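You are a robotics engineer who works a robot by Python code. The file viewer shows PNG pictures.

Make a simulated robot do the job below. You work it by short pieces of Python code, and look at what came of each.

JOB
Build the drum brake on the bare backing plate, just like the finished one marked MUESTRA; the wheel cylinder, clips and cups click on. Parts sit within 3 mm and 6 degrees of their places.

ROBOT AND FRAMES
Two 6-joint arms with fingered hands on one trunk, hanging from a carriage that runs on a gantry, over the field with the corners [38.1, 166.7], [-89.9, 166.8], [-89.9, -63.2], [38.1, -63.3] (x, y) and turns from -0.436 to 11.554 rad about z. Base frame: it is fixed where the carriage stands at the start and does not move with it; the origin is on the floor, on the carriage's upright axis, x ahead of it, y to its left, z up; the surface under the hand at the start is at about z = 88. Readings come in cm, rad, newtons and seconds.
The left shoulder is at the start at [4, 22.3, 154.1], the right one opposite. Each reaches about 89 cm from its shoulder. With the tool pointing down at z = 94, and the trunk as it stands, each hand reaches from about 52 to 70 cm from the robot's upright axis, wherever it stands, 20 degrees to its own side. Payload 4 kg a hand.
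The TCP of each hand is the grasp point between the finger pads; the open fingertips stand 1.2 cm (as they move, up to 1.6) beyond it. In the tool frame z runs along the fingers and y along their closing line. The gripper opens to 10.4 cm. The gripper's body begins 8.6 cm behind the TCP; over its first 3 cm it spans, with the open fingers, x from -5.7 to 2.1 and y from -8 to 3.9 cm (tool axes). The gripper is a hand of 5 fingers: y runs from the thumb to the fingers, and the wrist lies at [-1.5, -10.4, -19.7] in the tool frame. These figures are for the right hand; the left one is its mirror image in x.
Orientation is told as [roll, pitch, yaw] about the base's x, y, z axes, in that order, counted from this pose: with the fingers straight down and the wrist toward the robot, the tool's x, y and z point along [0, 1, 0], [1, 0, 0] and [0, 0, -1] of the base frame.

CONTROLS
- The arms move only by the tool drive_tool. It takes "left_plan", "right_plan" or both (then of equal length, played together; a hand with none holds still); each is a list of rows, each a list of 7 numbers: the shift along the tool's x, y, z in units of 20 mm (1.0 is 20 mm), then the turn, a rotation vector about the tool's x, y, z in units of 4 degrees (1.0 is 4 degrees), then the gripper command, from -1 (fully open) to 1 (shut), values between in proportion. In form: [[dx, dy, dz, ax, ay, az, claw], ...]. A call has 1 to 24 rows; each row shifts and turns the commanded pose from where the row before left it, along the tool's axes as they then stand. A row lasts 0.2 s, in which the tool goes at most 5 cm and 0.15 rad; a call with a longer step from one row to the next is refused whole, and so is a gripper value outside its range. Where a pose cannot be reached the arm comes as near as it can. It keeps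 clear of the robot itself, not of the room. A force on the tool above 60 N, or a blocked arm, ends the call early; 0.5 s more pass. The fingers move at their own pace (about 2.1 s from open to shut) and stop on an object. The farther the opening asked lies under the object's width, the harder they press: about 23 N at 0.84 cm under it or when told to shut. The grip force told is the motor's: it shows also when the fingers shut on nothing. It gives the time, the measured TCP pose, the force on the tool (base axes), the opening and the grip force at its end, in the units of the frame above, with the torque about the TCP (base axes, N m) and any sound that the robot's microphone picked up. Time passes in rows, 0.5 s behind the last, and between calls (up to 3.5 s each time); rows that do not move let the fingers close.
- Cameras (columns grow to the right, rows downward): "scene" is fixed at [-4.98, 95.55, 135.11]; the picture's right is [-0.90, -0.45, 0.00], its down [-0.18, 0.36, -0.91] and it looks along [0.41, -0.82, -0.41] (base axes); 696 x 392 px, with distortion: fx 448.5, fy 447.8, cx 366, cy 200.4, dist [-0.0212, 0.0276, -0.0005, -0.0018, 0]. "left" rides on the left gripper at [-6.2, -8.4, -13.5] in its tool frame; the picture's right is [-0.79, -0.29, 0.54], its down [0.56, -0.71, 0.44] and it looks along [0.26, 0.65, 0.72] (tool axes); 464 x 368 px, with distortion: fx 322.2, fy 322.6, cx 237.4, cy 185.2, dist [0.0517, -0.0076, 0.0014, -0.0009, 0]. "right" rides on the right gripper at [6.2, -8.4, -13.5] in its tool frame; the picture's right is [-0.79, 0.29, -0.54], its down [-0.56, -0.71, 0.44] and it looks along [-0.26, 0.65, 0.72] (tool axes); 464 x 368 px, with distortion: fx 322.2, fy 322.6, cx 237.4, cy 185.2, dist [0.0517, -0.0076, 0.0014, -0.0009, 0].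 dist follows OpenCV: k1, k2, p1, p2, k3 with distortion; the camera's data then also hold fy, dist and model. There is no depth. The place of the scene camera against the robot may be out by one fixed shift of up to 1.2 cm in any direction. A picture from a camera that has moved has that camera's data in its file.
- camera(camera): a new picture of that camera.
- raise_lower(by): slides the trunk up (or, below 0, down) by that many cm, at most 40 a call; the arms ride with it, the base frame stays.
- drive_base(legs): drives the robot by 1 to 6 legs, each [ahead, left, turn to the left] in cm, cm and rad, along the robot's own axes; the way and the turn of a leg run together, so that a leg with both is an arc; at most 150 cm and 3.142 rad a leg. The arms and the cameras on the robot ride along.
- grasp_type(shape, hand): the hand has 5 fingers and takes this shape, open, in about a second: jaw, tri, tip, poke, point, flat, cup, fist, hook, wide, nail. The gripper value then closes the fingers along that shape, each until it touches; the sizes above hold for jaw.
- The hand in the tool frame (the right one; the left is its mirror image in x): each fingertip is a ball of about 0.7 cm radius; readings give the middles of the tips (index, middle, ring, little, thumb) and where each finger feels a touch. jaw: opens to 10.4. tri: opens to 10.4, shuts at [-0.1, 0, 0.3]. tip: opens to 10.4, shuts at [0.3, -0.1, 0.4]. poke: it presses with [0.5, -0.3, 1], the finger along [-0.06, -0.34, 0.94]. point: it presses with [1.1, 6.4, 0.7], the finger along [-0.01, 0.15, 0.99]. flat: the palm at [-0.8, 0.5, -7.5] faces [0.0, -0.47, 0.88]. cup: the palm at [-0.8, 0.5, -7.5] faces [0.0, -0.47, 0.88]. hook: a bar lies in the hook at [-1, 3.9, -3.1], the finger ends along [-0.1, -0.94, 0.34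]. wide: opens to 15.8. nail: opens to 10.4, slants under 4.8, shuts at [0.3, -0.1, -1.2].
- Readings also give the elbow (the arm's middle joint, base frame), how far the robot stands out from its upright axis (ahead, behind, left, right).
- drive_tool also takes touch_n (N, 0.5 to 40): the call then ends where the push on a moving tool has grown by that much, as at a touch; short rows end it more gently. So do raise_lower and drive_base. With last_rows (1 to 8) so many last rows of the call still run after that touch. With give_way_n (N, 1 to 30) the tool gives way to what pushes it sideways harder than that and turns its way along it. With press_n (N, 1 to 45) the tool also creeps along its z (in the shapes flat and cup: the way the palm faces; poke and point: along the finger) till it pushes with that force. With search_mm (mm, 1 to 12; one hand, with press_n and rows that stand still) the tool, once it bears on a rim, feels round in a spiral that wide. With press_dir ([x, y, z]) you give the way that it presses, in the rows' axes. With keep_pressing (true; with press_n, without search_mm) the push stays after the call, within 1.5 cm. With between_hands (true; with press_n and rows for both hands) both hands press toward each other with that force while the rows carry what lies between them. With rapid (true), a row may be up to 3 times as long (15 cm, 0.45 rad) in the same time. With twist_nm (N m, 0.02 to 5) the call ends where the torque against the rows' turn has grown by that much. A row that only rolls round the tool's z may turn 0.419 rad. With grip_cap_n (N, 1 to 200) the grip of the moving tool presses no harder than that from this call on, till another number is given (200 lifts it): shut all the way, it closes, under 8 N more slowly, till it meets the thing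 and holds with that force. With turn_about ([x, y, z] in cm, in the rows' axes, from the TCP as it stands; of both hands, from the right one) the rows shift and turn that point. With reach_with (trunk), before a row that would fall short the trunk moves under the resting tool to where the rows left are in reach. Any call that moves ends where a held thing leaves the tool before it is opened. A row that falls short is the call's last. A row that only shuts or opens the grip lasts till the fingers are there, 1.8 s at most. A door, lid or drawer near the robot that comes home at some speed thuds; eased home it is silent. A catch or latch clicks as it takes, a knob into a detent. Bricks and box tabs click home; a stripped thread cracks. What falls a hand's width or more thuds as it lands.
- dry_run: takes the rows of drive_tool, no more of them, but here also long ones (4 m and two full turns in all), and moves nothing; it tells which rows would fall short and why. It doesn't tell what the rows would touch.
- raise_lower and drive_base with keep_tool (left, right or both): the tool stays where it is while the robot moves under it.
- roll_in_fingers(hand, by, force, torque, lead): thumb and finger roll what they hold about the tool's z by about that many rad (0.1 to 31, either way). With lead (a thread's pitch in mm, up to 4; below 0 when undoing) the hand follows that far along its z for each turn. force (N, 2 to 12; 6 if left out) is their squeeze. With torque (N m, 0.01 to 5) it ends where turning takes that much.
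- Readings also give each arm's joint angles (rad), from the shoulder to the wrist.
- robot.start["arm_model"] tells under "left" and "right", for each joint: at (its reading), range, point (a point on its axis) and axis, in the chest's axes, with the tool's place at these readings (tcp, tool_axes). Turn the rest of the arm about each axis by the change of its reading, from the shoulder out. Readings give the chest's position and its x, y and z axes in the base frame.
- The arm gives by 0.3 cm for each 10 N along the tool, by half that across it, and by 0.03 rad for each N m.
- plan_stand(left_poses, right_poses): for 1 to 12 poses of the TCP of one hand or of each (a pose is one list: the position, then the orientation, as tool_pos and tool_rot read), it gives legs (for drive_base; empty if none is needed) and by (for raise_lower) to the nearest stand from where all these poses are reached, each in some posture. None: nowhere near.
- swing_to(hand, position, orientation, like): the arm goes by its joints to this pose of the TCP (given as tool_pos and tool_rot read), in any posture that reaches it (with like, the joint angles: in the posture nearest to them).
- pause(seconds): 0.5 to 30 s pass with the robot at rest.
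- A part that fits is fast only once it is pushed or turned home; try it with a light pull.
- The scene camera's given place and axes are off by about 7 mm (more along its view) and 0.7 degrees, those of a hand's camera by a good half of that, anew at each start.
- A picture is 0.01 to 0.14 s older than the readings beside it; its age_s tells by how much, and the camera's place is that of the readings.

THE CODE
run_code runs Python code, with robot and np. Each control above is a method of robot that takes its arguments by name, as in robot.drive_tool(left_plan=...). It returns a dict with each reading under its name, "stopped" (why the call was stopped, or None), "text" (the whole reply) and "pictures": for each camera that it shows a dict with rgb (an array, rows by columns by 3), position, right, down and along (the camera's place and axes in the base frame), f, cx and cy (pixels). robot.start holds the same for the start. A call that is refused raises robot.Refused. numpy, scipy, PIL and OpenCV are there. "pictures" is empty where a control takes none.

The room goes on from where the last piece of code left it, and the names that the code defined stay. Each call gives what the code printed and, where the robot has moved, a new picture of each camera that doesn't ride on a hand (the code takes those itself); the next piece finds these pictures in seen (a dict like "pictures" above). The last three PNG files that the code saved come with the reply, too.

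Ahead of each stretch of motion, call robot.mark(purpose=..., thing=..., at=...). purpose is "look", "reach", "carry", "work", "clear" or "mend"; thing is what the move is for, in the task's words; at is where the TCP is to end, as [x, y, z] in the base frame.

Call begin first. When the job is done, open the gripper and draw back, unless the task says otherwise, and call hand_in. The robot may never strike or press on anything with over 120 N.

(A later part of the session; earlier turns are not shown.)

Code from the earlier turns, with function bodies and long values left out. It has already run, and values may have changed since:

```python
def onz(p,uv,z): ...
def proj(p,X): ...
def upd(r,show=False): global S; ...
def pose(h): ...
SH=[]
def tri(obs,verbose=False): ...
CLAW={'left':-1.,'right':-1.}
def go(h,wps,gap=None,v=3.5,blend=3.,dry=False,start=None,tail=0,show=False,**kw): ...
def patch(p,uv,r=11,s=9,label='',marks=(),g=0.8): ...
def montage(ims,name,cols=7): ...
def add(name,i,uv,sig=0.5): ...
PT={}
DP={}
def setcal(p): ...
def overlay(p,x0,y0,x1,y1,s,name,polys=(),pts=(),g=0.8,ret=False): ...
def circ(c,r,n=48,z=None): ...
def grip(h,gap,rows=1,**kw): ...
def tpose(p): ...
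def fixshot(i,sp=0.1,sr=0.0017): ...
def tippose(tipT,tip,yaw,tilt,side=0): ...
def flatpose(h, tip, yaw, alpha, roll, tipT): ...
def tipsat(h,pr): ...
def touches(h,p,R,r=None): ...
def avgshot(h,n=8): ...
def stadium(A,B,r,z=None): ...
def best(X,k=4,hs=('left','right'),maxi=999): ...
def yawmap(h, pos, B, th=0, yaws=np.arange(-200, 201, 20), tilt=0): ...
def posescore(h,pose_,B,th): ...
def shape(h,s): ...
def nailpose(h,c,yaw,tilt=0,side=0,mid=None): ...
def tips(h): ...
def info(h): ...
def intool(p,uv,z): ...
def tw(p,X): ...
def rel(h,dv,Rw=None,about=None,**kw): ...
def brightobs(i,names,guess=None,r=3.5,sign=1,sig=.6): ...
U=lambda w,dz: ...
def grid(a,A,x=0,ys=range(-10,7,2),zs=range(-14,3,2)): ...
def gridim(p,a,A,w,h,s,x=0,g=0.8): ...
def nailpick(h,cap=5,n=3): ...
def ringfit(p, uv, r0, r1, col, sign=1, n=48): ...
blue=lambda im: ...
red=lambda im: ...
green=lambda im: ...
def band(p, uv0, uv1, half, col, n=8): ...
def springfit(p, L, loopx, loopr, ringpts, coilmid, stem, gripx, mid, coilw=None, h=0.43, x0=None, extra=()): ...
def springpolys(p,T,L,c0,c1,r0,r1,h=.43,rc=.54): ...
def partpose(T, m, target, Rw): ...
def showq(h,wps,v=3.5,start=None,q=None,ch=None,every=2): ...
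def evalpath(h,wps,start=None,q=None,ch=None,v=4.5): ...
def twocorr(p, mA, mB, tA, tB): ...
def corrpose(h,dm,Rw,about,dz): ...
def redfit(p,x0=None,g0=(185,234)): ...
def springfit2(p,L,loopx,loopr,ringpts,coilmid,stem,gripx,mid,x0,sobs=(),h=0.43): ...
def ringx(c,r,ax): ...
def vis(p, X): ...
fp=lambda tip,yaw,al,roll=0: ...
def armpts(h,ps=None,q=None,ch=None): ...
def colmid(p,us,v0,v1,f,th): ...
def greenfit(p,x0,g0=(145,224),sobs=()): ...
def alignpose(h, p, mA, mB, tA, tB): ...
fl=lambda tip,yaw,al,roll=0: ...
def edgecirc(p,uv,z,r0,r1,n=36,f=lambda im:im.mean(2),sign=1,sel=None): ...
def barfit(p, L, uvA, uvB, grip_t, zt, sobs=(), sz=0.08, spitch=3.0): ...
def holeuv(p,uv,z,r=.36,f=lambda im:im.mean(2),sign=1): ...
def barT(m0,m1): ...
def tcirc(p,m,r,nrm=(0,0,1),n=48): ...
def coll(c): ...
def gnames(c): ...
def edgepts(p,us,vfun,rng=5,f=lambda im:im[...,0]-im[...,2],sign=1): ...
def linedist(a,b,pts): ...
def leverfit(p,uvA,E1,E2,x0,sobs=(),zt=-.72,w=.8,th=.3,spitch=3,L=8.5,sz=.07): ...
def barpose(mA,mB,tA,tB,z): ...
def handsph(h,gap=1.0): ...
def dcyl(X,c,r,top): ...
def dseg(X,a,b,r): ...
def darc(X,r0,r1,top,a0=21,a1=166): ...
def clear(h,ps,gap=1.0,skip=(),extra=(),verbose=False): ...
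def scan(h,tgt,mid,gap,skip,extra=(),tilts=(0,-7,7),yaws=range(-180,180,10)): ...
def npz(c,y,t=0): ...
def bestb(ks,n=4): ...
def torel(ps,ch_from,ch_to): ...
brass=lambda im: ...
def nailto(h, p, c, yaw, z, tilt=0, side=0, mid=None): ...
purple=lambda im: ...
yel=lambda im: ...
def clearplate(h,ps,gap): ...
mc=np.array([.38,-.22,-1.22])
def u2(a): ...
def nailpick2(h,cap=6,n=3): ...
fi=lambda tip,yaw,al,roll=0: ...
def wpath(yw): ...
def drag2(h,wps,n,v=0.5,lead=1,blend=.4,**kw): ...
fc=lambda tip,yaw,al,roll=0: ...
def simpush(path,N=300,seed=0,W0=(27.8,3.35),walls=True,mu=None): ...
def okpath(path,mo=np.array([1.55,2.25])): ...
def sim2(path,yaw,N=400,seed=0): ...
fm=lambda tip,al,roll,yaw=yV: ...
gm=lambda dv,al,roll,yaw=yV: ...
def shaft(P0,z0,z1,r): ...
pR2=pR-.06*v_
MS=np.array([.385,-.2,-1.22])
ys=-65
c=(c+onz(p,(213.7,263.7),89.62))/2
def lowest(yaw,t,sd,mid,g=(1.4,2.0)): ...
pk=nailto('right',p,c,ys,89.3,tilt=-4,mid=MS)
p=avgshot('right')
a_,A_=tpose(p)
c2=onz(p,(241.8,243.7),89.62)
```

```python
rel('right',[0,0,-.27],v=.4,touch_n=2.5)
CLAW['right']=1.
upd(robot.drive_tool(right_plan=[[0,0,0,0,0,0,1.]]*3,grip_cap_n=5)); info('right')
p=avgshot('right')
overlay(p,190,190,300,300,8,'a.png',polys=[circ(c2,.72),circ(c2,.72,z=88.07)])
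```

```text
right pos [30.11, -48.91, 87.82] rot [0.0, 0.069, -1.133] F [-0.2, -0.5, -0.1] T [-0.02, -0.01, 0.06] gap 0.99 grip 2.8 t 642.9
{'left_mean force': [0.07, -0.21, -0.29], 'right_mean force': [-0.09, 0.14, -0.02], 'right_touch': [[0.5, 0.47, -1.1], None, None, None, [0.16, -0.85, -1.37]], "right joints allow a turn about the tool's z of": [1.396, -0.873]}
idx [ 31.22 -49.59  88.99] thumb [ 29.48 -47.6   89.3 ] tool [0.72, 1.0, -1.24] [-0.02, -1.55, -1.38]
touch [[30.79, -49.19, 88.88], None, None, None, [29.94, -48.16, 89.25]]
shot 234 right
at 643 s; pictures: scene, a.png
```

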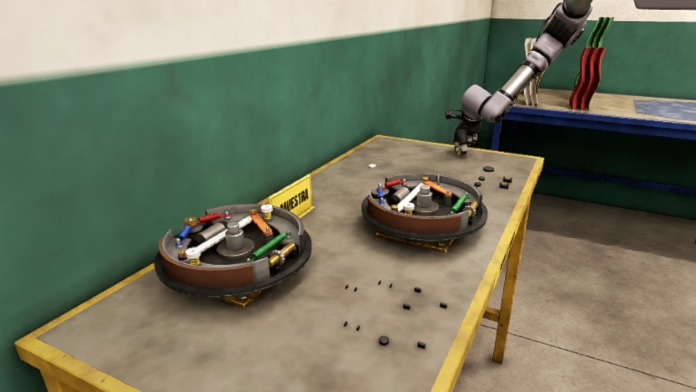

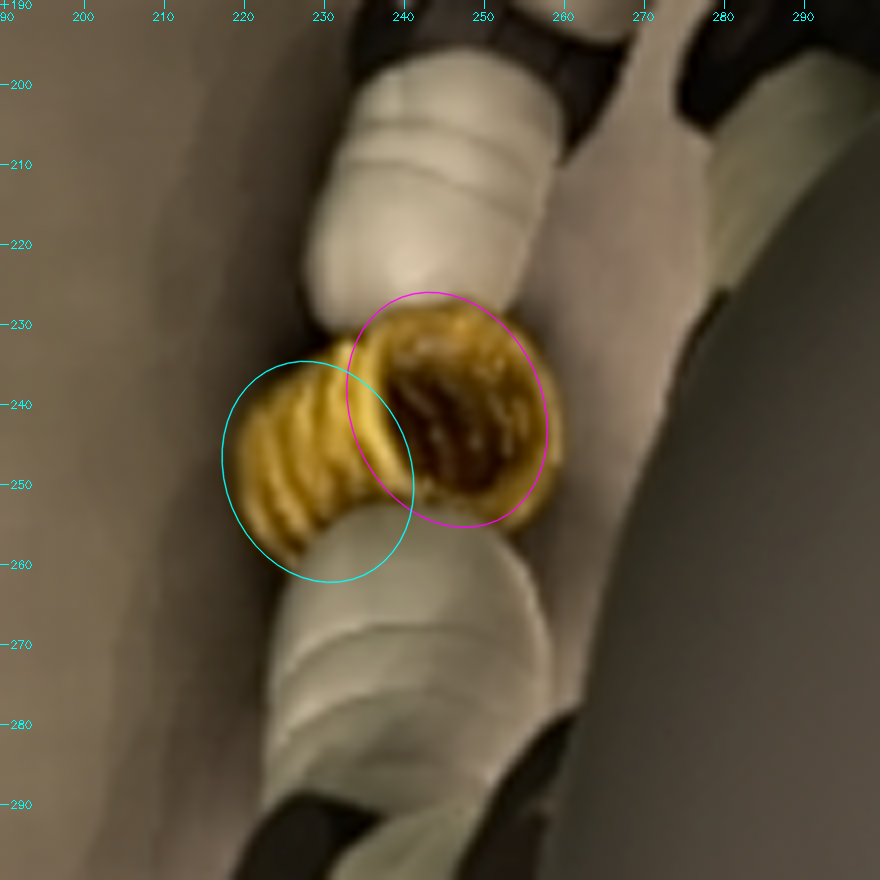

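```python
mfoot=np.array([.33,-.2,0.0])
wS=nailpose('right',[pR2[0],pR2[1],98.07+1.0],30,-4,mid=mfoot)
robot.mark(purpose='carry',thing='hold-down spring',at=[float(wS[0][0]),float(wS[0][1]),95.9])
rel('right',[0,0,2.4],v=.8)
p0,R_=pose('right')
wps=[(p0+[0,0.5,3],R_),(np.array([27.0,-21.5,99.5]),nailpose('right',[0,0,0],30+(ys-30)*.68,-4)[1]),U(wS,1.5),wS]
print(evalpath('right',wps))
go('right',wps,v=3.0,tail=1); info('right')
p=avgshot('right')
ks=['hub','lev','anchor','gR','rL','levb']
montage([patch(p,proj(p,PT[k]).ravel(),r=24 if k=='hub' else 12,s=5 if k=='hub' else 10,label=k,marks=[proj(p,PT[k]).ravel()])[:245,:245] for k in ks],'a.png',cols=3)
for k in ks: print(k,proj(p,PT[k]).round(1))
overlay(p,170,205,280,295,9,'b.png',polys=[circ(pR2,.23),circ(np.r_[pR2[:2],95.55],1.1)]+shaft(pR2,95.55,98.07,.23),g=.7)
```

```text
(np.float64(0.18128122594575513), array([-0.13216471, -0.13312474,  0.        ,  1.91480903, -0.30889229, -1.22974508,  0.31628491]), np.float64(0.18756534160252536))
right pos [23.65, -0.97, 99.13] rot [0.0, 0.067, 0.517] F [-0.2, 0.4, 0.2] T [-0.02, 0.0, -0.02] gap 0.97 grip 3.2 t 650.2
{'right_touch': [[0.55, 0.42, -1.19], None, None, None, [0.09, -0.94, -1.32]], "right joints allow a turn about the tool's z of": [0.175, -2.269]}
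idx [ 24.23   0.19 100.3 ] thumb [ 22.36  -1.74 100.5 ] tool [0.72, 1.0, -1.24] [-0.03, -1.59, -1.27]
touch [[23.81, -0.25, 100.29], None, None, None, [22.87, -1.31, 100.51]]
shot 235 right
hub [128.1 106.6]
lev [ 93.9 219.1]
anchor [243.4  87. ]
gR [ 11.1 285.3]
rL [166.6  29.9]
levb [ 89.9 225.5]
at 650 s; pictures: scene, a.png, b.png
```

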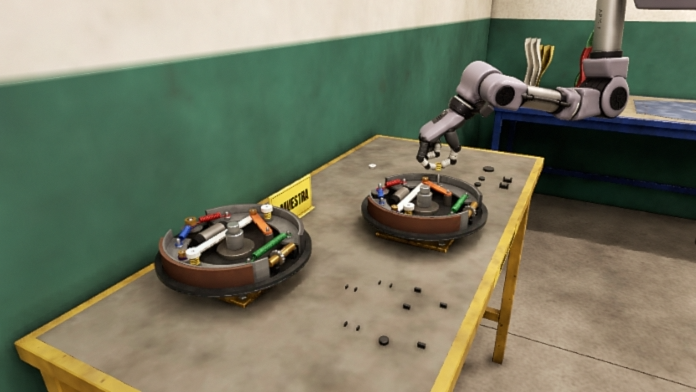

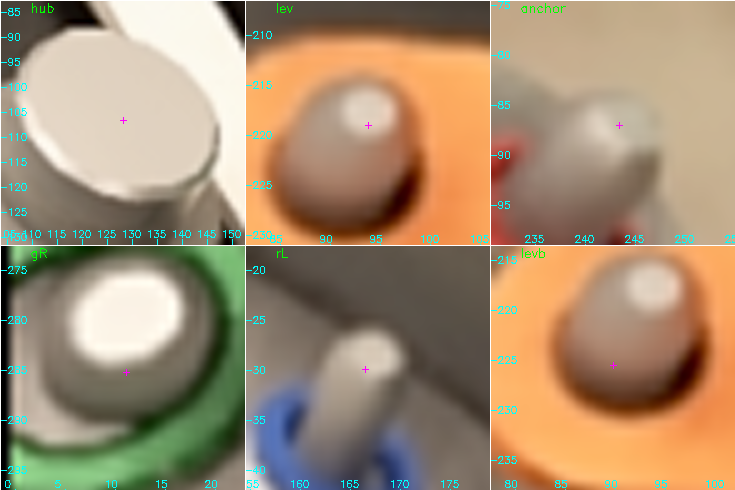

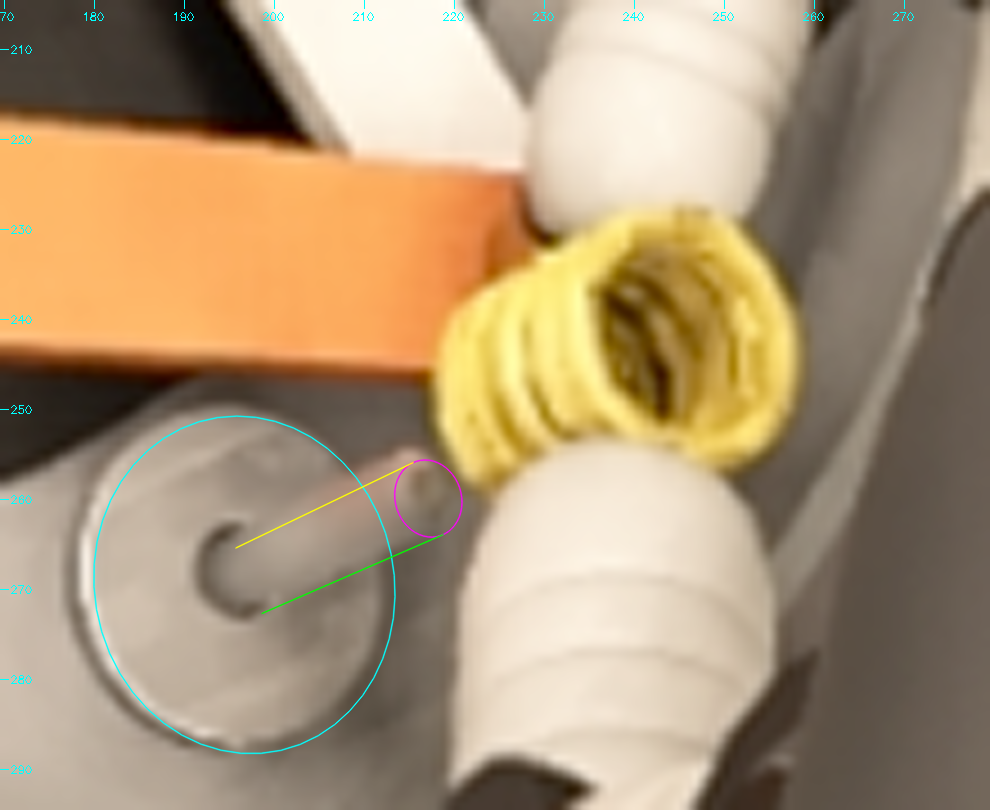

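```python
i=p['i']
ch_=edgecirc(p,(127,105),98.5,.7,1.4,sign=-1); print(ch_)
add('hub',i,proj(p,ch_[0]).ravel(),.8); add('lev',i,(94.0,217.6),.5); add('anchor',i,(243.6,86.4),1.0); add('rL',i,(167.3,28.4),.8); add('gR',i,(11.3,279.9),3.0)
fixshot(i,sp=.15)
print('pin top',onz(p,(216.8,258.3),98.07),'washer hole',onz(p,(195.9,267.9),95.55))
st=intool(p,(246,242.2),-1.6); sb=intool(p,(229.9,248.4),-.05); print(st,sb,np.linalg.norm(st-sb))
ax=(sb-st)/np.linalg.norm(sb-st); print('axis world',tpose(p)[1]@ax)
overlay(p,180,215,270,290,11,'b.png',polys=[tcirc(p,st,.72,ax),tcirc(p,sb,.72,ax),circ(pR2,.23),circ(np.r_[pR2[:2],95.55],1.1)]+shaft(pR2,95.55,98.07,.23),g=.7)
print(tw(p,sb),tw(p,st))
```

```text
(array([23.02061604,  8.89003875, 98.5       ]), np.float64(1.034835584556747), np.float64(0.04728034400155283))
DP [-0.02 -0.07 -0.03] [-0.01  0.02  0.01] [ 2.1 -0.2 -0.2 -0.4 -0.4 -0.1 -0.9  0.5 -0.1  1.2]
pin top [23.05130998 -0.90323585 98.07      ] washer hole [22.9855586  -0.88513049 95.55      ]
[ 0.36006168 -0.33562312 -1.6       ] [ 0.37885345 -0.14777134 -0.05      ] 1.5614549059194283
axis world [ 0.03906654  0.03655824 -0.99856762]
[23.29333996 -0.76525654 99.29425299] [ 23.23233932  -0.82234059 100.8534713 ]
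at 650 s; pictures: b.png
```

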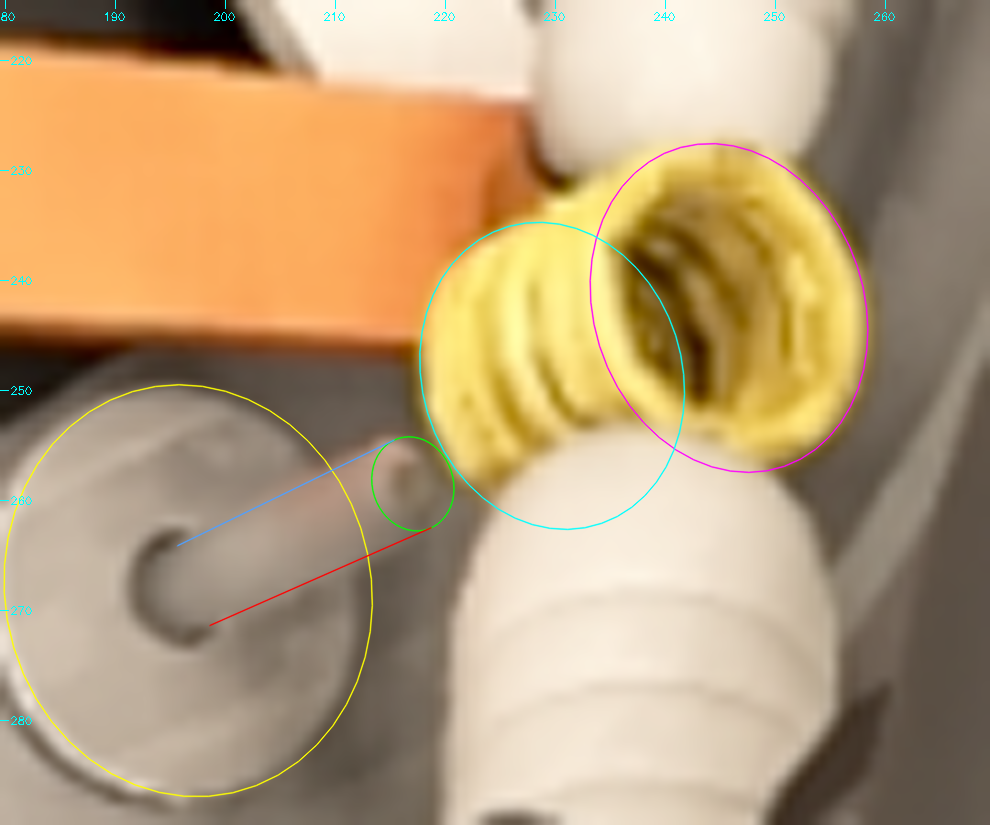

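```python
pR2=np.array([23.05,-.905,98.07])
p0,R_=pose('right'); dv=np.r_[pR2[:2]-tw(p,sb).ravel()[:2],0]
go('right',[(p0+dv+[0,0,-.8],R_),(p0+dv+[0,0,-2.6],R_)],v=.5,blend=.5,touch_n=2.0); info('right')
p=avgshot('right')
ks=['hub','lev','anchor','rL']
montage([patch(p,proj(p,PT[k]).ravel(),r=24 if k=='hub' else 12,s=5 if k=='hub' else 10,label=k,marks=[proj(p,PT[k]).ravel()])[:245,:245] for k in ks if proj(p,PT[k]).min()>-10],'a.png',cols=4)
for k in ks: print(k,proj(p,PT[k]).round(1))
overlay(p,190,210,280,285,11,'b.png',polys=[tcirc(p,st,.72,ax),tcirc(p,sb,.72,ax),circ(pR2,.23),circ(np.r_[pR2[:2],95.55],1.1)],g=.7)
print(tw(p,sb),tw(p,st))
```

```text
right pos [23.23, -1.13, 96.53] rot [0.0, 0.067, 0.517] F [0.2, -0.6, -0.5] T [-0.02, -0.01, -0.04] gap 1.04 grip 2.3 t 652.1
{'right_touch': [[0.61, 0.53, -1.15], None, None, None, [0.18, -0.82, -1.43]], "right joints allow a turn about the tool's z of": [0.175, -2.269]}
idx [2.381e+01 3.000e-02 9.770e+01] thumb [21.9  -1.73 98.06] tool [0.72, 1.0, -1.24] [0.13, -1.55, -1.43]
touch [[23.46, -0.3, 97.64], None, None, None, [22.51, -1.33, 98.01]]
shot 236 right
hub [146.5  71.5]
lev [110.5 194. ]
anchor [264.4  62.1]
rL [182.7  -1.3]
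[22.99581238 -0.86867827 96.66436512] [22.9345843  -0.92738207 98.22351438]
at 652 s; pictures: scene, a.png, b.png
```

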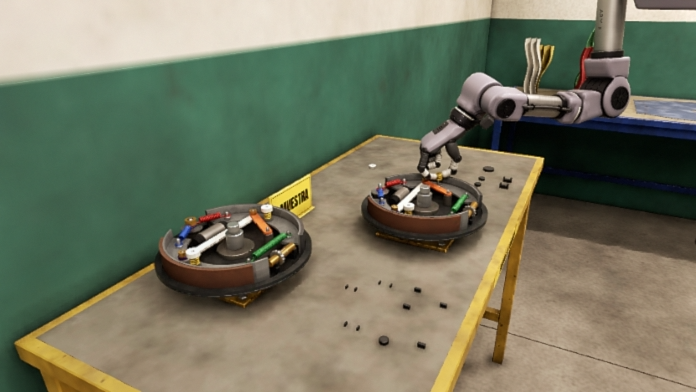

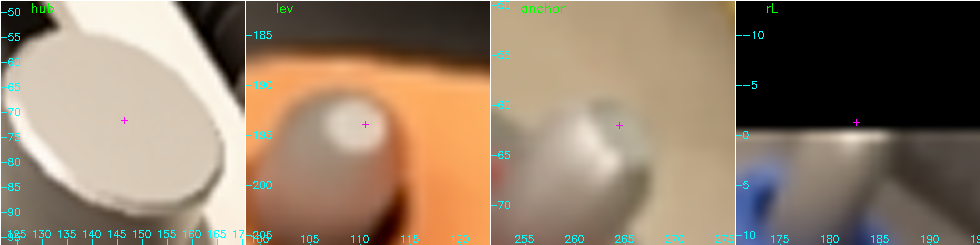

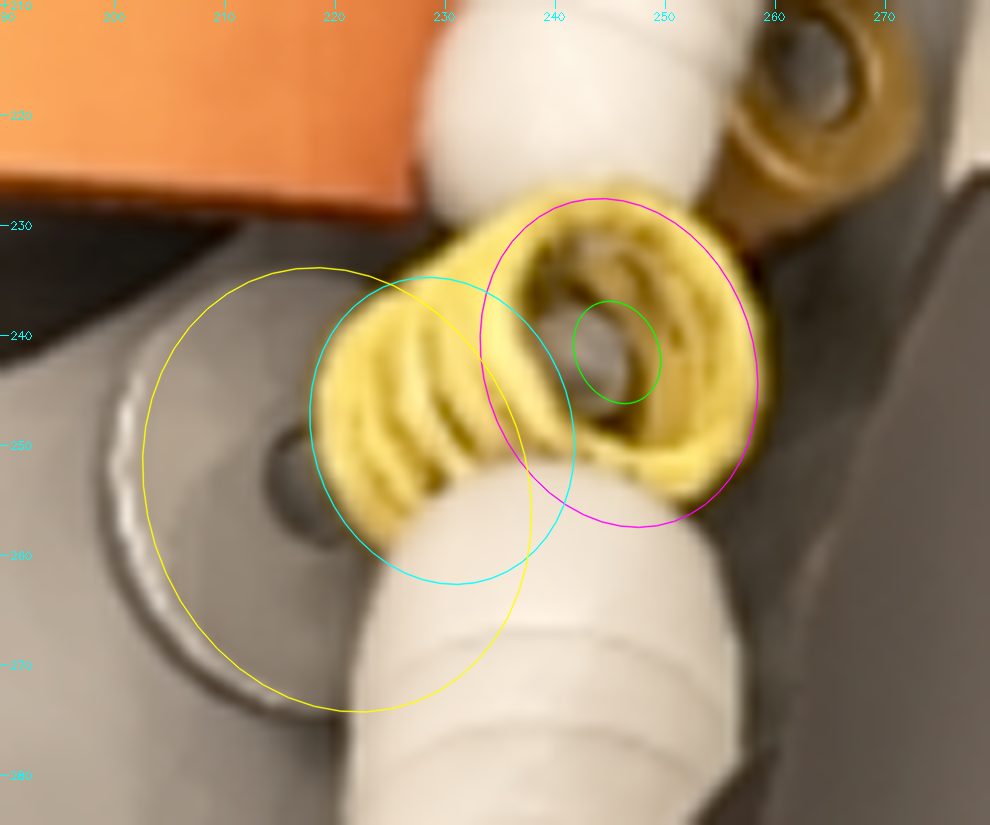

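```python
rel('right',[0,0,-1.1],v=.25,touch_n=1.8); info('right')
p=avgshot('right')
ks=['hub','lev','anchor']
montage([patch(p,proj(p,PT[k]).ravel(),r=24 if k=='hub' else 12,s=5 if k=='hub' else 10,label=k,marks=[proj(p,PT[k]).ravel()])[:245,:245] for k in ks if proj(p,PT[k]).min()>-10],'a.png',cols=3)
for k in ks: print(k,proj(p,PT[k]).round(1))
overlay(p,190,205,280,280,11,'b.png',polys=[tcirc(p,st,.72,ax),tcirc(p,sb,.72,ax),circ(pR2,.23),circ(np.r_[pR2[:2],95.55],1.1)],g=.7)
print(tw(p,sb),tw(p,st))
```

```text
STOPPED: stopped in row 6 (right hand): the force on the tool changed by as much as was asked; the commanded pose now lies on the row's line, as far along as the tool got
right pos [23.28, -1.29, 95.92] rot [0.0, 0.067, 0.517] F [0.3, 0.8, 0.9] T [0.0, 0.02, -0.04] gap 1.0 grip 3.2 t 653.9
{'right_touch': [[0.71, 0.46, -1.22], None, None, None, [0.0, -1.36, -1.27]], "right joints allow a turn about the tool's z of": [0.175, -2.269], 'stopped in row 6 (right hand)': "the force on the tool changed by as much as was asked; the commanded pose now lies on the row's line, as far along as the tool got"}
idx [23.78 -0.21 96.92] thumb [22.03 -2.01 97.44] tool [0.69, 0.9, -1.06] [-0.01, -1.54, -1.42]
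touch [[23.4, -0.41, 97.11], None, None, None, [22.17, -1.92, 97.28]]
shot 237 right
hub [150.5  61.1]
lev [113.6 186.9]
anchor [269.7  55. ]
[22.99707174 -0.92308918 95.98668064] [22.93587025 -0.97943848 97.54591781]
at 654 s; pictures: scene, a.png, b.png
```

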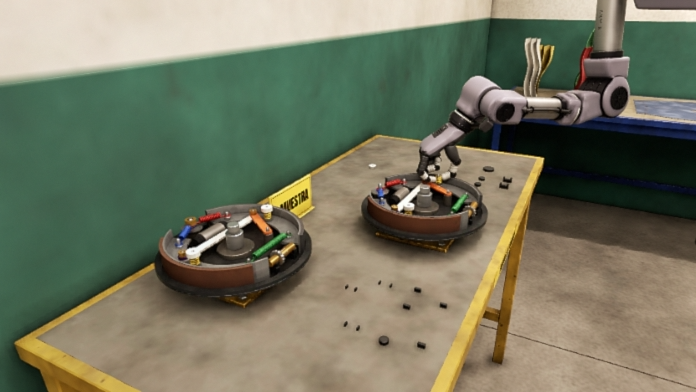

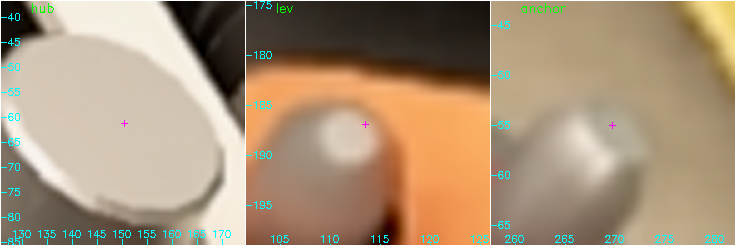

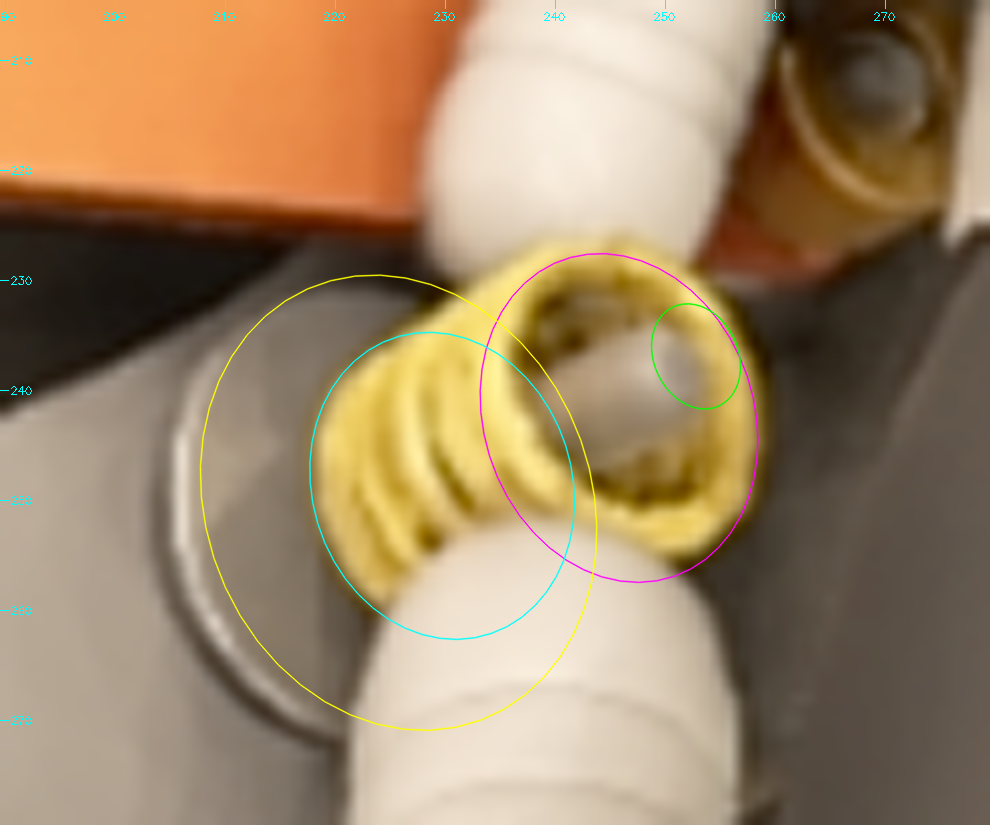

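```python
i=p['i']
ch_=edgecirc(p,(148.5,61.5),98.5,.7,1.4,sign=-1); print(ch_)
add('hub',i,proj(p,ch_[0]).ravel(),1.0); add('lev',i,(111.9,188.1),.5); add('anchor',i,(269.6,56.2),1.0)
PT['pinR2']=pR2; add('pinR2',i,(250.4,238.2),.7)
fixshot(i,sp=.15)
st=intool(p,(246.4,240.7),-1.6); sb=intool(p,(230.3,247.4),-.05); ax=(sb-st)/np.linalg.norm(sb-st)
overlay(p,190,205,280,280,11,'b.png',polys=[tcirc(p,st,.72,ax),tcirc(p,sb,.72,ax),circ(pR2,.23),circ(np.r_[pR2[:2],95.55],1.1)],g=.7)
print(tw(p,sb),tw(p,st),pR2)
```

```text
(array([23.07683444,  8.85019055, 98.5       ]), np.float64(1.1544273647061312), np.float64(0.12398369090004394))
DP [0.07 0.   0.05] [-0.03  0.    0.05] [-0.8  1.8 -0.7 -0.5 -0.1 -0.3  1.2 -0.4]
[23.1267961  -0.89003958 96.02969216] [23.08135404 -0.92913672 97.58745981] [23.05  -0.905 98.07 ]
at 654 s; pictures: b.png
```

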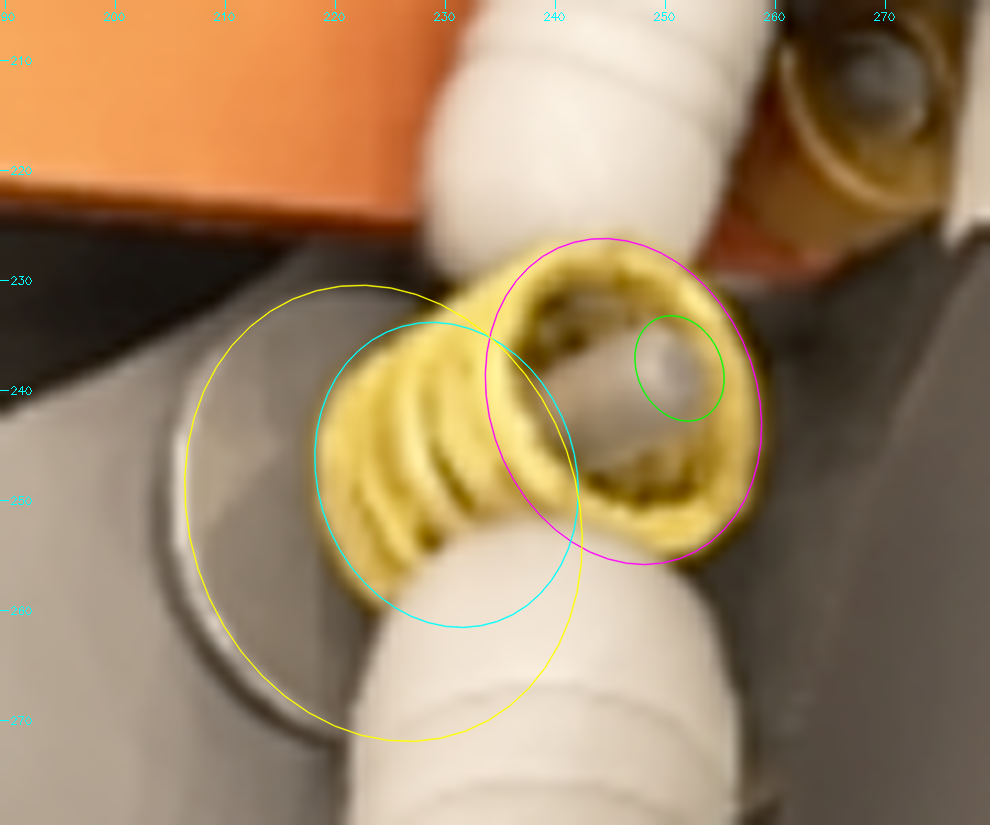

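```python
robot.mark(purpose='clear',thing='hold-down spring',at=[23.3,-1.2,99.8])
grip('right',1.75,rows=2); info('right')
p=avgshot('right'); DP[p['i']]=DP[237].copy(); setcal(p)
overlay(p,190,205,280,280,11,'b.png',polys=[circ(np.r_[pR2[:2],97.1],.72),circ(np.r_[pR2[:2],95.55],.72),circ(pR2,.23),circ(np.r_[pR2[:2],95.55],1.1)],g=.7)
```

```text
right pos [23.34, -1.19, 95.93] rot [0.001, 0.07, 0.517] F [1.0, 1.7, 2.8] T [-0.02, 0.03, -0.03] gap 1.86 grip 0.1 t 655.5
{'left_mean force': [-0.12, 0.14, -0.3], 'right_mean force': [0.46, 0.83, 1.33], 'right_touch': [None, None, None, None, [-0.27, -2.95, -0.9]], "right joints allow a turn about the tool's z of": [0.175, -2.269]}
idx [24.28  0.17 96.97] thumb [21.73 -1.96 97.46] tool [0.72, 1.41, -1.14] [0.13, -1.88, -1.4]
touch [None, None, None, None, [20.97, -2.85, 97.03]]
shot 238 right
at 656 s; pictures: scene, b.png
```

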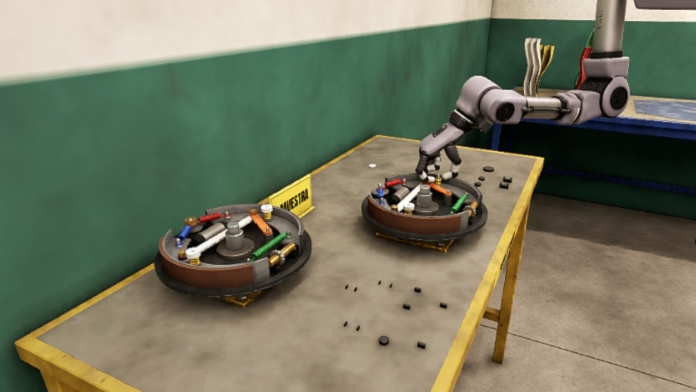

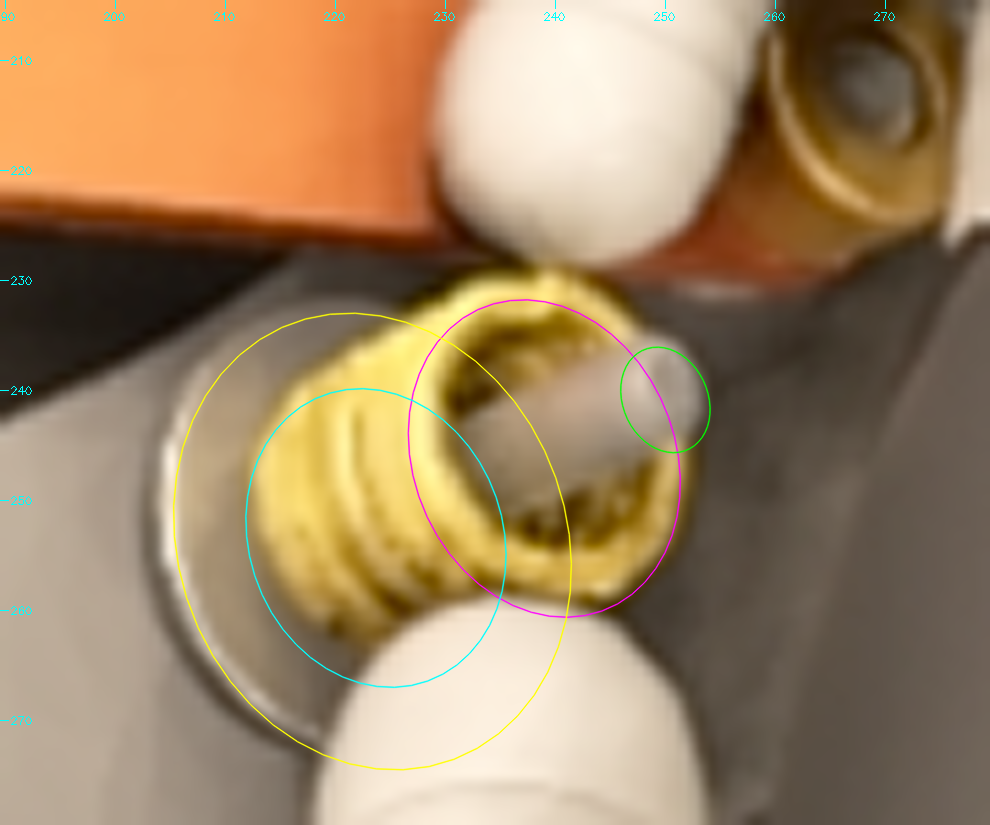

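```python
rel('right',[0.05,0.05,3.8],v=1.0); info('right')
p=avgshot('right')
u=proj(p,np.r_[pR2[:2],96.5]).ravel()
overlay(p,int(u[0])-40,int(u[1])-35,int(u[0])+45,int(u[1])+35,11,'b.png',polys=[circ(np.r_[pR2[:2],97.1],.72),circ(np.r_[pR2[:2],95.55],.72),circ(pR2,.23),circ(np.r_[pR2[:2],95.55],1.1)],g=.7)
cup2=np.array([51.15,-23.18,88.88])
for yaw in (-45,-30,-15,0,15,30):
    w=nailpose('right',[cup2[0],cup2[1],89.15],yaw,0,mid=MS)
    print(yaw,[round(evalpath('right',[(np.array(w1,float),nailpose('right',[0,0,0],(yaw+30)/2)[1]),U(w,5.5),w])[0],2) for w1 in ([35,-11,99.5],[36,-13,98.5])])
```

```text
right pos [23.37, -1.1, 99.79] rot [0.003, 0.067, 0.516] F [0.1, -0.6, -0.4] T [-0.02, 0.04, -0.02] gap 1.82 grip 0.1 t 657.1
{"right joints allow a turn about the tool's z of": [0.175, -2.094]}
idx [ 24.44   0.31 100.84] thumb [ 21.92  -1.79 101.22] tool [0.7, 1.55, -1.15] [0.12, -1.69, -1.32]
shot 239 right
-45 [np.float64(0.28), np.float64(0.29)]
-30 [np.float64(0.29), np.float64(0.29)]
-15 [np.float64(0.29), np.float64(0.3)]
0 [np.float64(0.3), np.float64(0.3)]
15 [np.float64(0.3), np.float64(0.3)]
30 [np.float64(0.3), np.float64(0.3)]
at 657 s; pictures: scene, b.png
```

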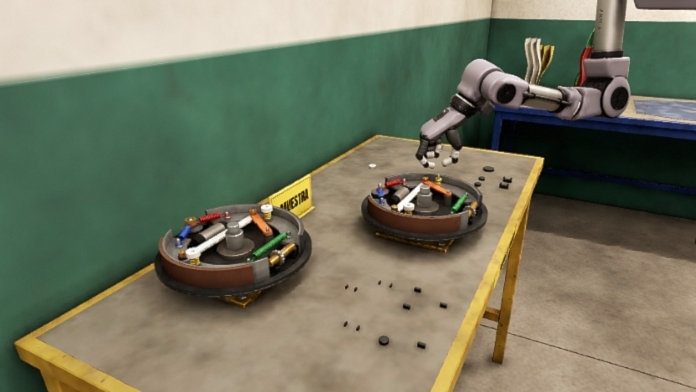

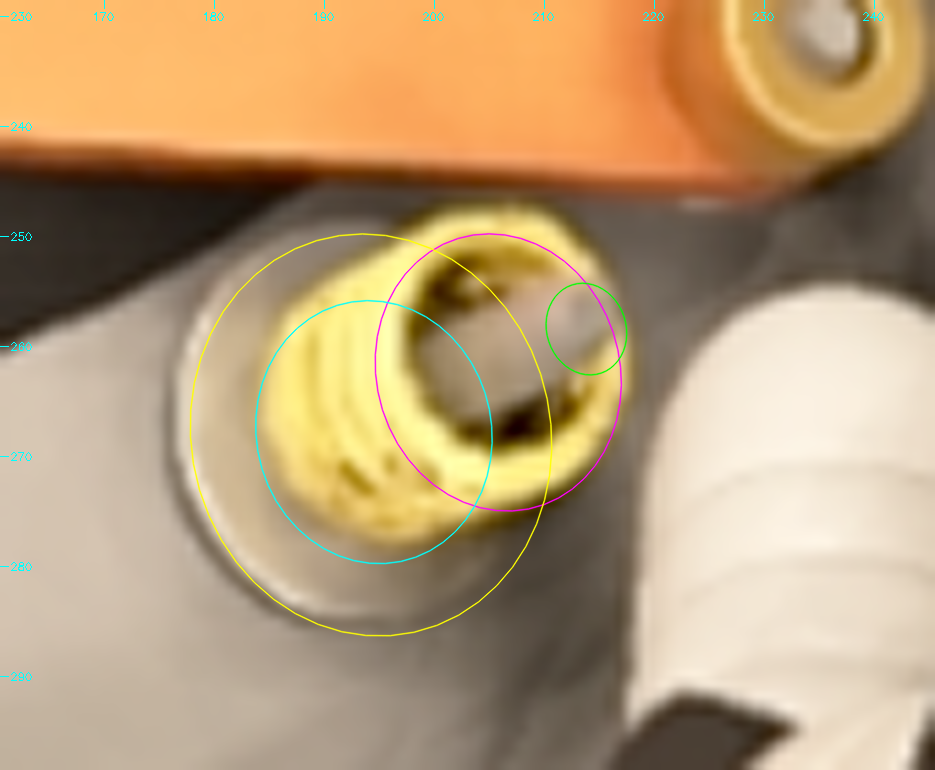

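```python
yc=15
w=nailpose('right',[cup2[0],cup2[1],89.15],yc,0,mid=MS)
robot.mark(purpose='reach',thing='hold-down cup',at=[float(x) for x in w[0]])
go('right',[(np.array([35.5,-11.5,99.3]),nailpose('right',[0,0,0],22)[1]),U(w,5.5),U(w,2.8)],gap=3.3,v=3.5,tail=1); info('right')
p=avgshot('right')
overlay(p,140,160,340,340,5,'a.png',polys=[circ(cup2,1.1),circ(cup2,.28)])
```

```text
right pos [51.54, -23.45, 90.78] rot [-0.002, 0.003, 0.266] F [0.0, -0.5, -0.2] T [0.02, -0.02, 0.0] gap 3.18 grip 0.1 t 660.5
{"right joints allow a turn about the tool's z of": [1.396, -0.873]}
idx [ 53.56 -22.07  91.89] thumb [ 49.11 -24.    92.06] tool [0.8, 2.31, -1.12] [0.1, -2.49, -1.27]
shot 240 right
at 661 s; pictures: scene, a.png
```

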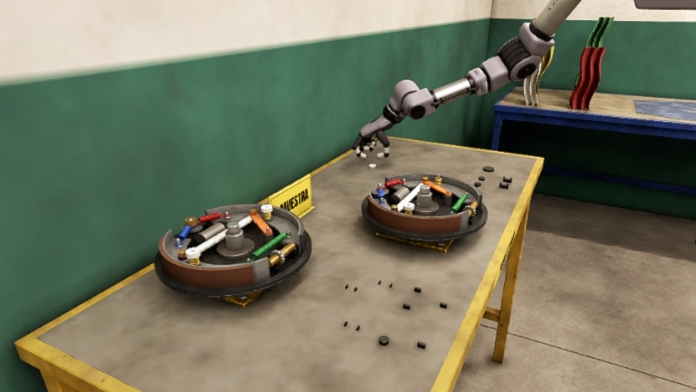

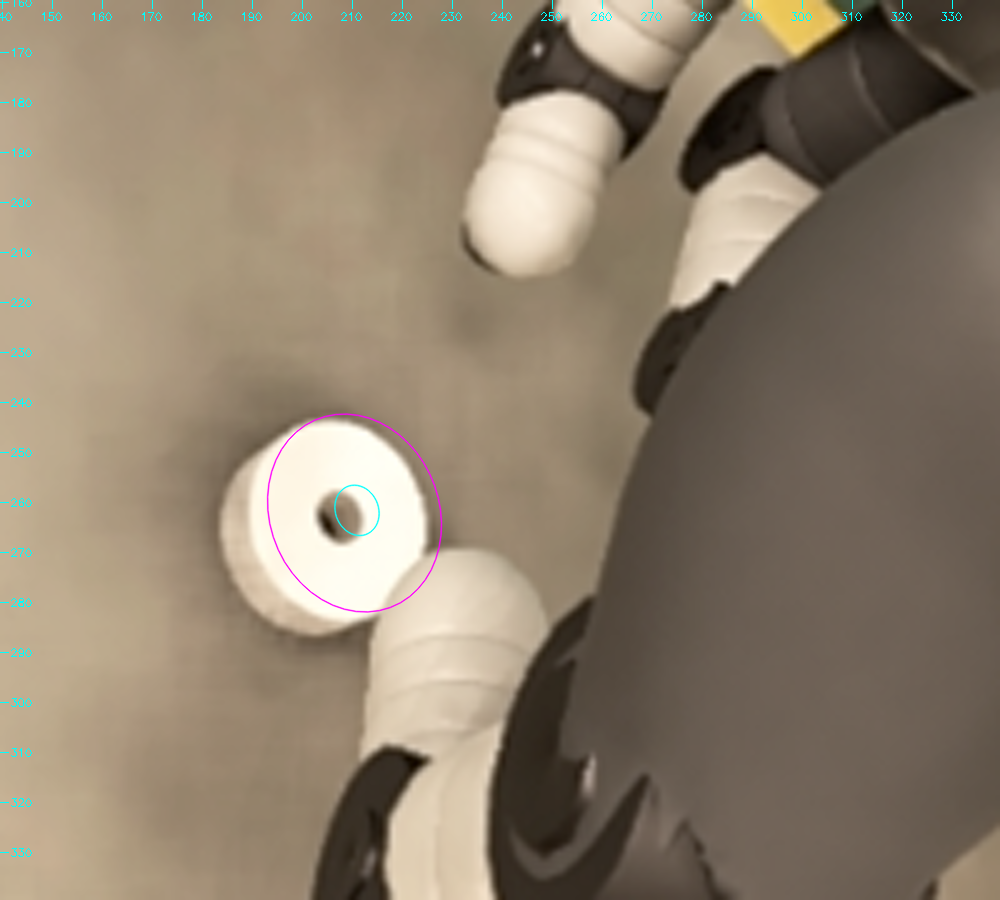

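```python
c,r,s_=edgecirc(p,(207.7,262.8),88.88,.12,.55); print(c,r,s_,p['tp'],p['rp'])
assert abs(r-.28)<.08
pk=nailto('right',p,c,yc,89.15,mid=np.array([.42,-.25,-1.22]))
print(pk[0],pose('right')[0])
go('right',[pk],v=1.1,touch_n=2.5); info('right')
nailpick('right',6)
p=avgshot('right')
overlay(p,190,190,300,300,8,'a.png',polys=[tcirc(p,mc,1.1),tcirc(p,mc,.28)])
```

```text
[ 50.93528755 -23.08444601  88.88      ] 0.2803377912165331 0.007069480368875096 [ 51.59160828 -23.46276306  90.7079102 ] [ 51.54 -23.45  90.78]
[ 51.23386473 -23.41266704  87.93      ] [ 51.54 -23.45  90.78]
right pos [51.19, -23.49, 87.73] rot [0.0, -0.002, 0.265] F [-0.8, -0.9, 0.5] T [0.0, -0.02, 0.0] gap 3.18 grip 0.0 t 662.2
{"right joints allow a turn about the tool's z of": [1.222, -0.698]}
idx [ 53.21 -22.11  88.85] thumb [ 48.76 -24.05  89.  ] tool [0.8, 2.31, -1.12] [0.1, -2.49, -1.27]
right pos [51.16, -23.35, 87.57] rot [0.002, -0.004, 0.265] F [-2.2, -0.2, 4.1] T [0.02, 0.05, 0.02] gap 3.3 grip 0.1 t 663.3
{'left_mean force': [-0.26, 0.12, -0.27], 'right_mean force': [-0.27, -0.65, 2.15], 'right_touch': [[1.18, 1.75, -0.47], None, None, None, [0.52, -2.08, -0.47]], "right joints allow a turn about the tool's z of": [1.222, -0.698]}
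right pos [51.12, -23.41, 87.33] rot [0.0, -0.002, 0.265] F [-0.3, 0.2, 1.1] T [-0.03, 0.04, 0.0] gap 1.92 grip 3.4 t 664.6
{'left_mean force': [0.33, -0.01, -0.08], 'right_mean force': [-0.13, 0.14, 2.42], 'right_touch': [[0.42, 0.99, -1.12], None, None, None, [0.07, -1.32, -1.23]], "right joints allow a turn about the tool's z of": [1.222, -0.698]}
idx [ 52.24 -22.41  88.61] thumb [ 49.28 -23.88  88.74] tool [0.67, 1.35, -1.28] [0.03, -1.9, -1.41]
touch [[51.96, -22.75, 88.45], None, None, None, [49.83, -23.69, 88.56]]
shot 241 right
at 665 s; pictures: scene, a.png
```

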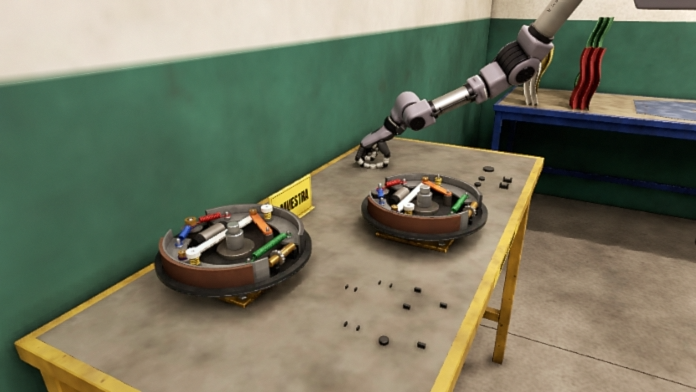

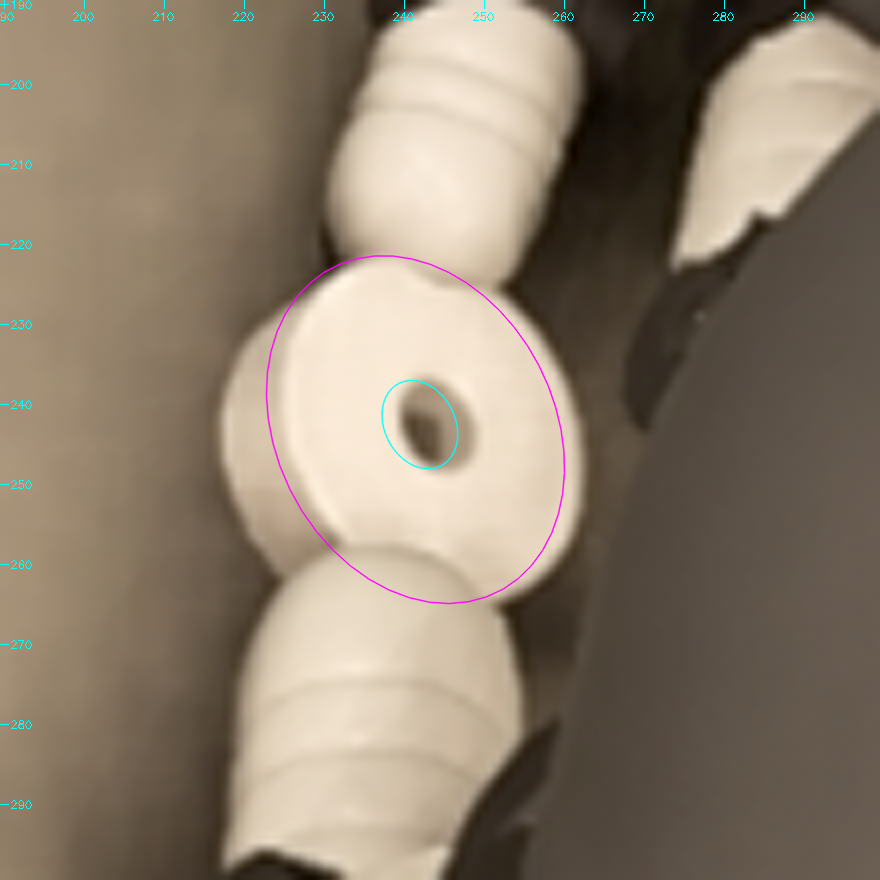

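```python
print(p['tp'],p['rp'],[intool(p,(244,242.5),z).round(2) for z in (-1.25,-1.4,-1.5)])
mc2=intool(p,(244,242.5),-1.38); mcb=mc2+[0,0,.78]
for yaw in (0,10,20,30): print(yaw,clear('right',nailpose('right',[pR2[0],pR2[1],97.05],yaw,0,mid=mcb),1.9,skip=('pinR',)),clear('right',nailpose('right',[pR2[0],pR2[1],97.05],yaw,0,mid=mcb),2.8,skip=('pinR',)))
```

```text
[ 51.19347167 -23.39210647  87.45402753] [ 51.12 -23.41  87.33] [array([ 0.29, -0.18, -1.25]), array([ 0.36, -0.28, -1.4 ]), array([ 0.41, -0.35, -1.5 ])]
0 (np.float64(0.09610825783181631), 'sR') (np.float64(0.052571693746707004), 'sR')
10 (np.float64(0.10999999999999943), 'sR') (np.float64(0.06499999999999206), 'sR')
20 (np.float64(0.18294462696861113), 'sR') (np.float64(0.13962086503108317), 'sR')
30 (np.float64(0.26598935646600763), 'rim') (np.float64(0.183370427061753), 'rim')
at 665 s; pictures: none, as the robot has not moved
```

```python
mc2=intool(p,(244,242.5),-1.40); mcb=mc2+[0,0,.78]
wC=nailpose('right',[pR2[0],pR2[1],98.07+1.1],27,0,mid=mcb)
robot.mark(purpose='carry',thing='hold-down cup',at=[float(wC[0][0]),float(wC[0][1]),96.7])
rel('right',[0,0,2.4],v=.8)
p0,R_=pose('right')
wps=[(p0+[-.5,0.3,3],R_),(np.array([35.5,-11.5,100.0]),nailpose('right',[0,0,0],22)[1]),U(wC,1.5),wC]
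print(evalpath('right',wps)[0])
go('right',wps,v=3.0,tail=1); info('right')
p=avgshot('right')
ks=['hub','lev','anchor','gR','rL']
montage([patch(p,proj(p,PT[k]).ravel(),r=24 if k=='hub' else 12,s=5 if k=='hub' else 10,label=k,marks=[proj(p,PT[k]).ravel()])[:245,:245] for k in ks]+[patch(p,(243,243),r=12,s=10,label='hole')[:245,:245]],'a.png',cols=3)
for k in ks: print(k,proj(p,PT[k]).round(1))
overlay(p,170,205,280,295,9,'b.png',polys=[tcirc(p,mc2,1.1),tcirc(p,mc2,.28),circ(pR2,.23),circ(np.r_[pR2[:2],95.55],1.1)],g=.9)
```

```text
0.23341063962020853
right pos [23.65, -0.95, 98.53] rot [-0.003, -0.001, 0.468] F [-0.9, 0.7, -0.3] T [0.01, 0.03, 0.05] gap 1.74 grip 2.8 t 670.2
{'right_touch': [[0.5, 0.86, -1.2], None, None, None, [-0.01, -1.2, -1.34]], "right joints allow a turn about the tool's z of": [0.0, -2.269]}
idx [24.56  0.29 99.72] thumb [21.92 -1.71 99.8 ] tool [0.69, 1.37, -1.19] [0.1, -1.88, -1.27]
touch [[24.19, -0.11, 99.73], None, None, None, [22.58, -1.5, 99.87]]
shot 242 right
hub [121.8 104.4]
lev [ 91.8 221.5]
anchor [233.3  86.1]
gR [  6.6 295.1]
rL [153.2  30.3]
at 670 s; pictures: scene, a.png, b.png
```

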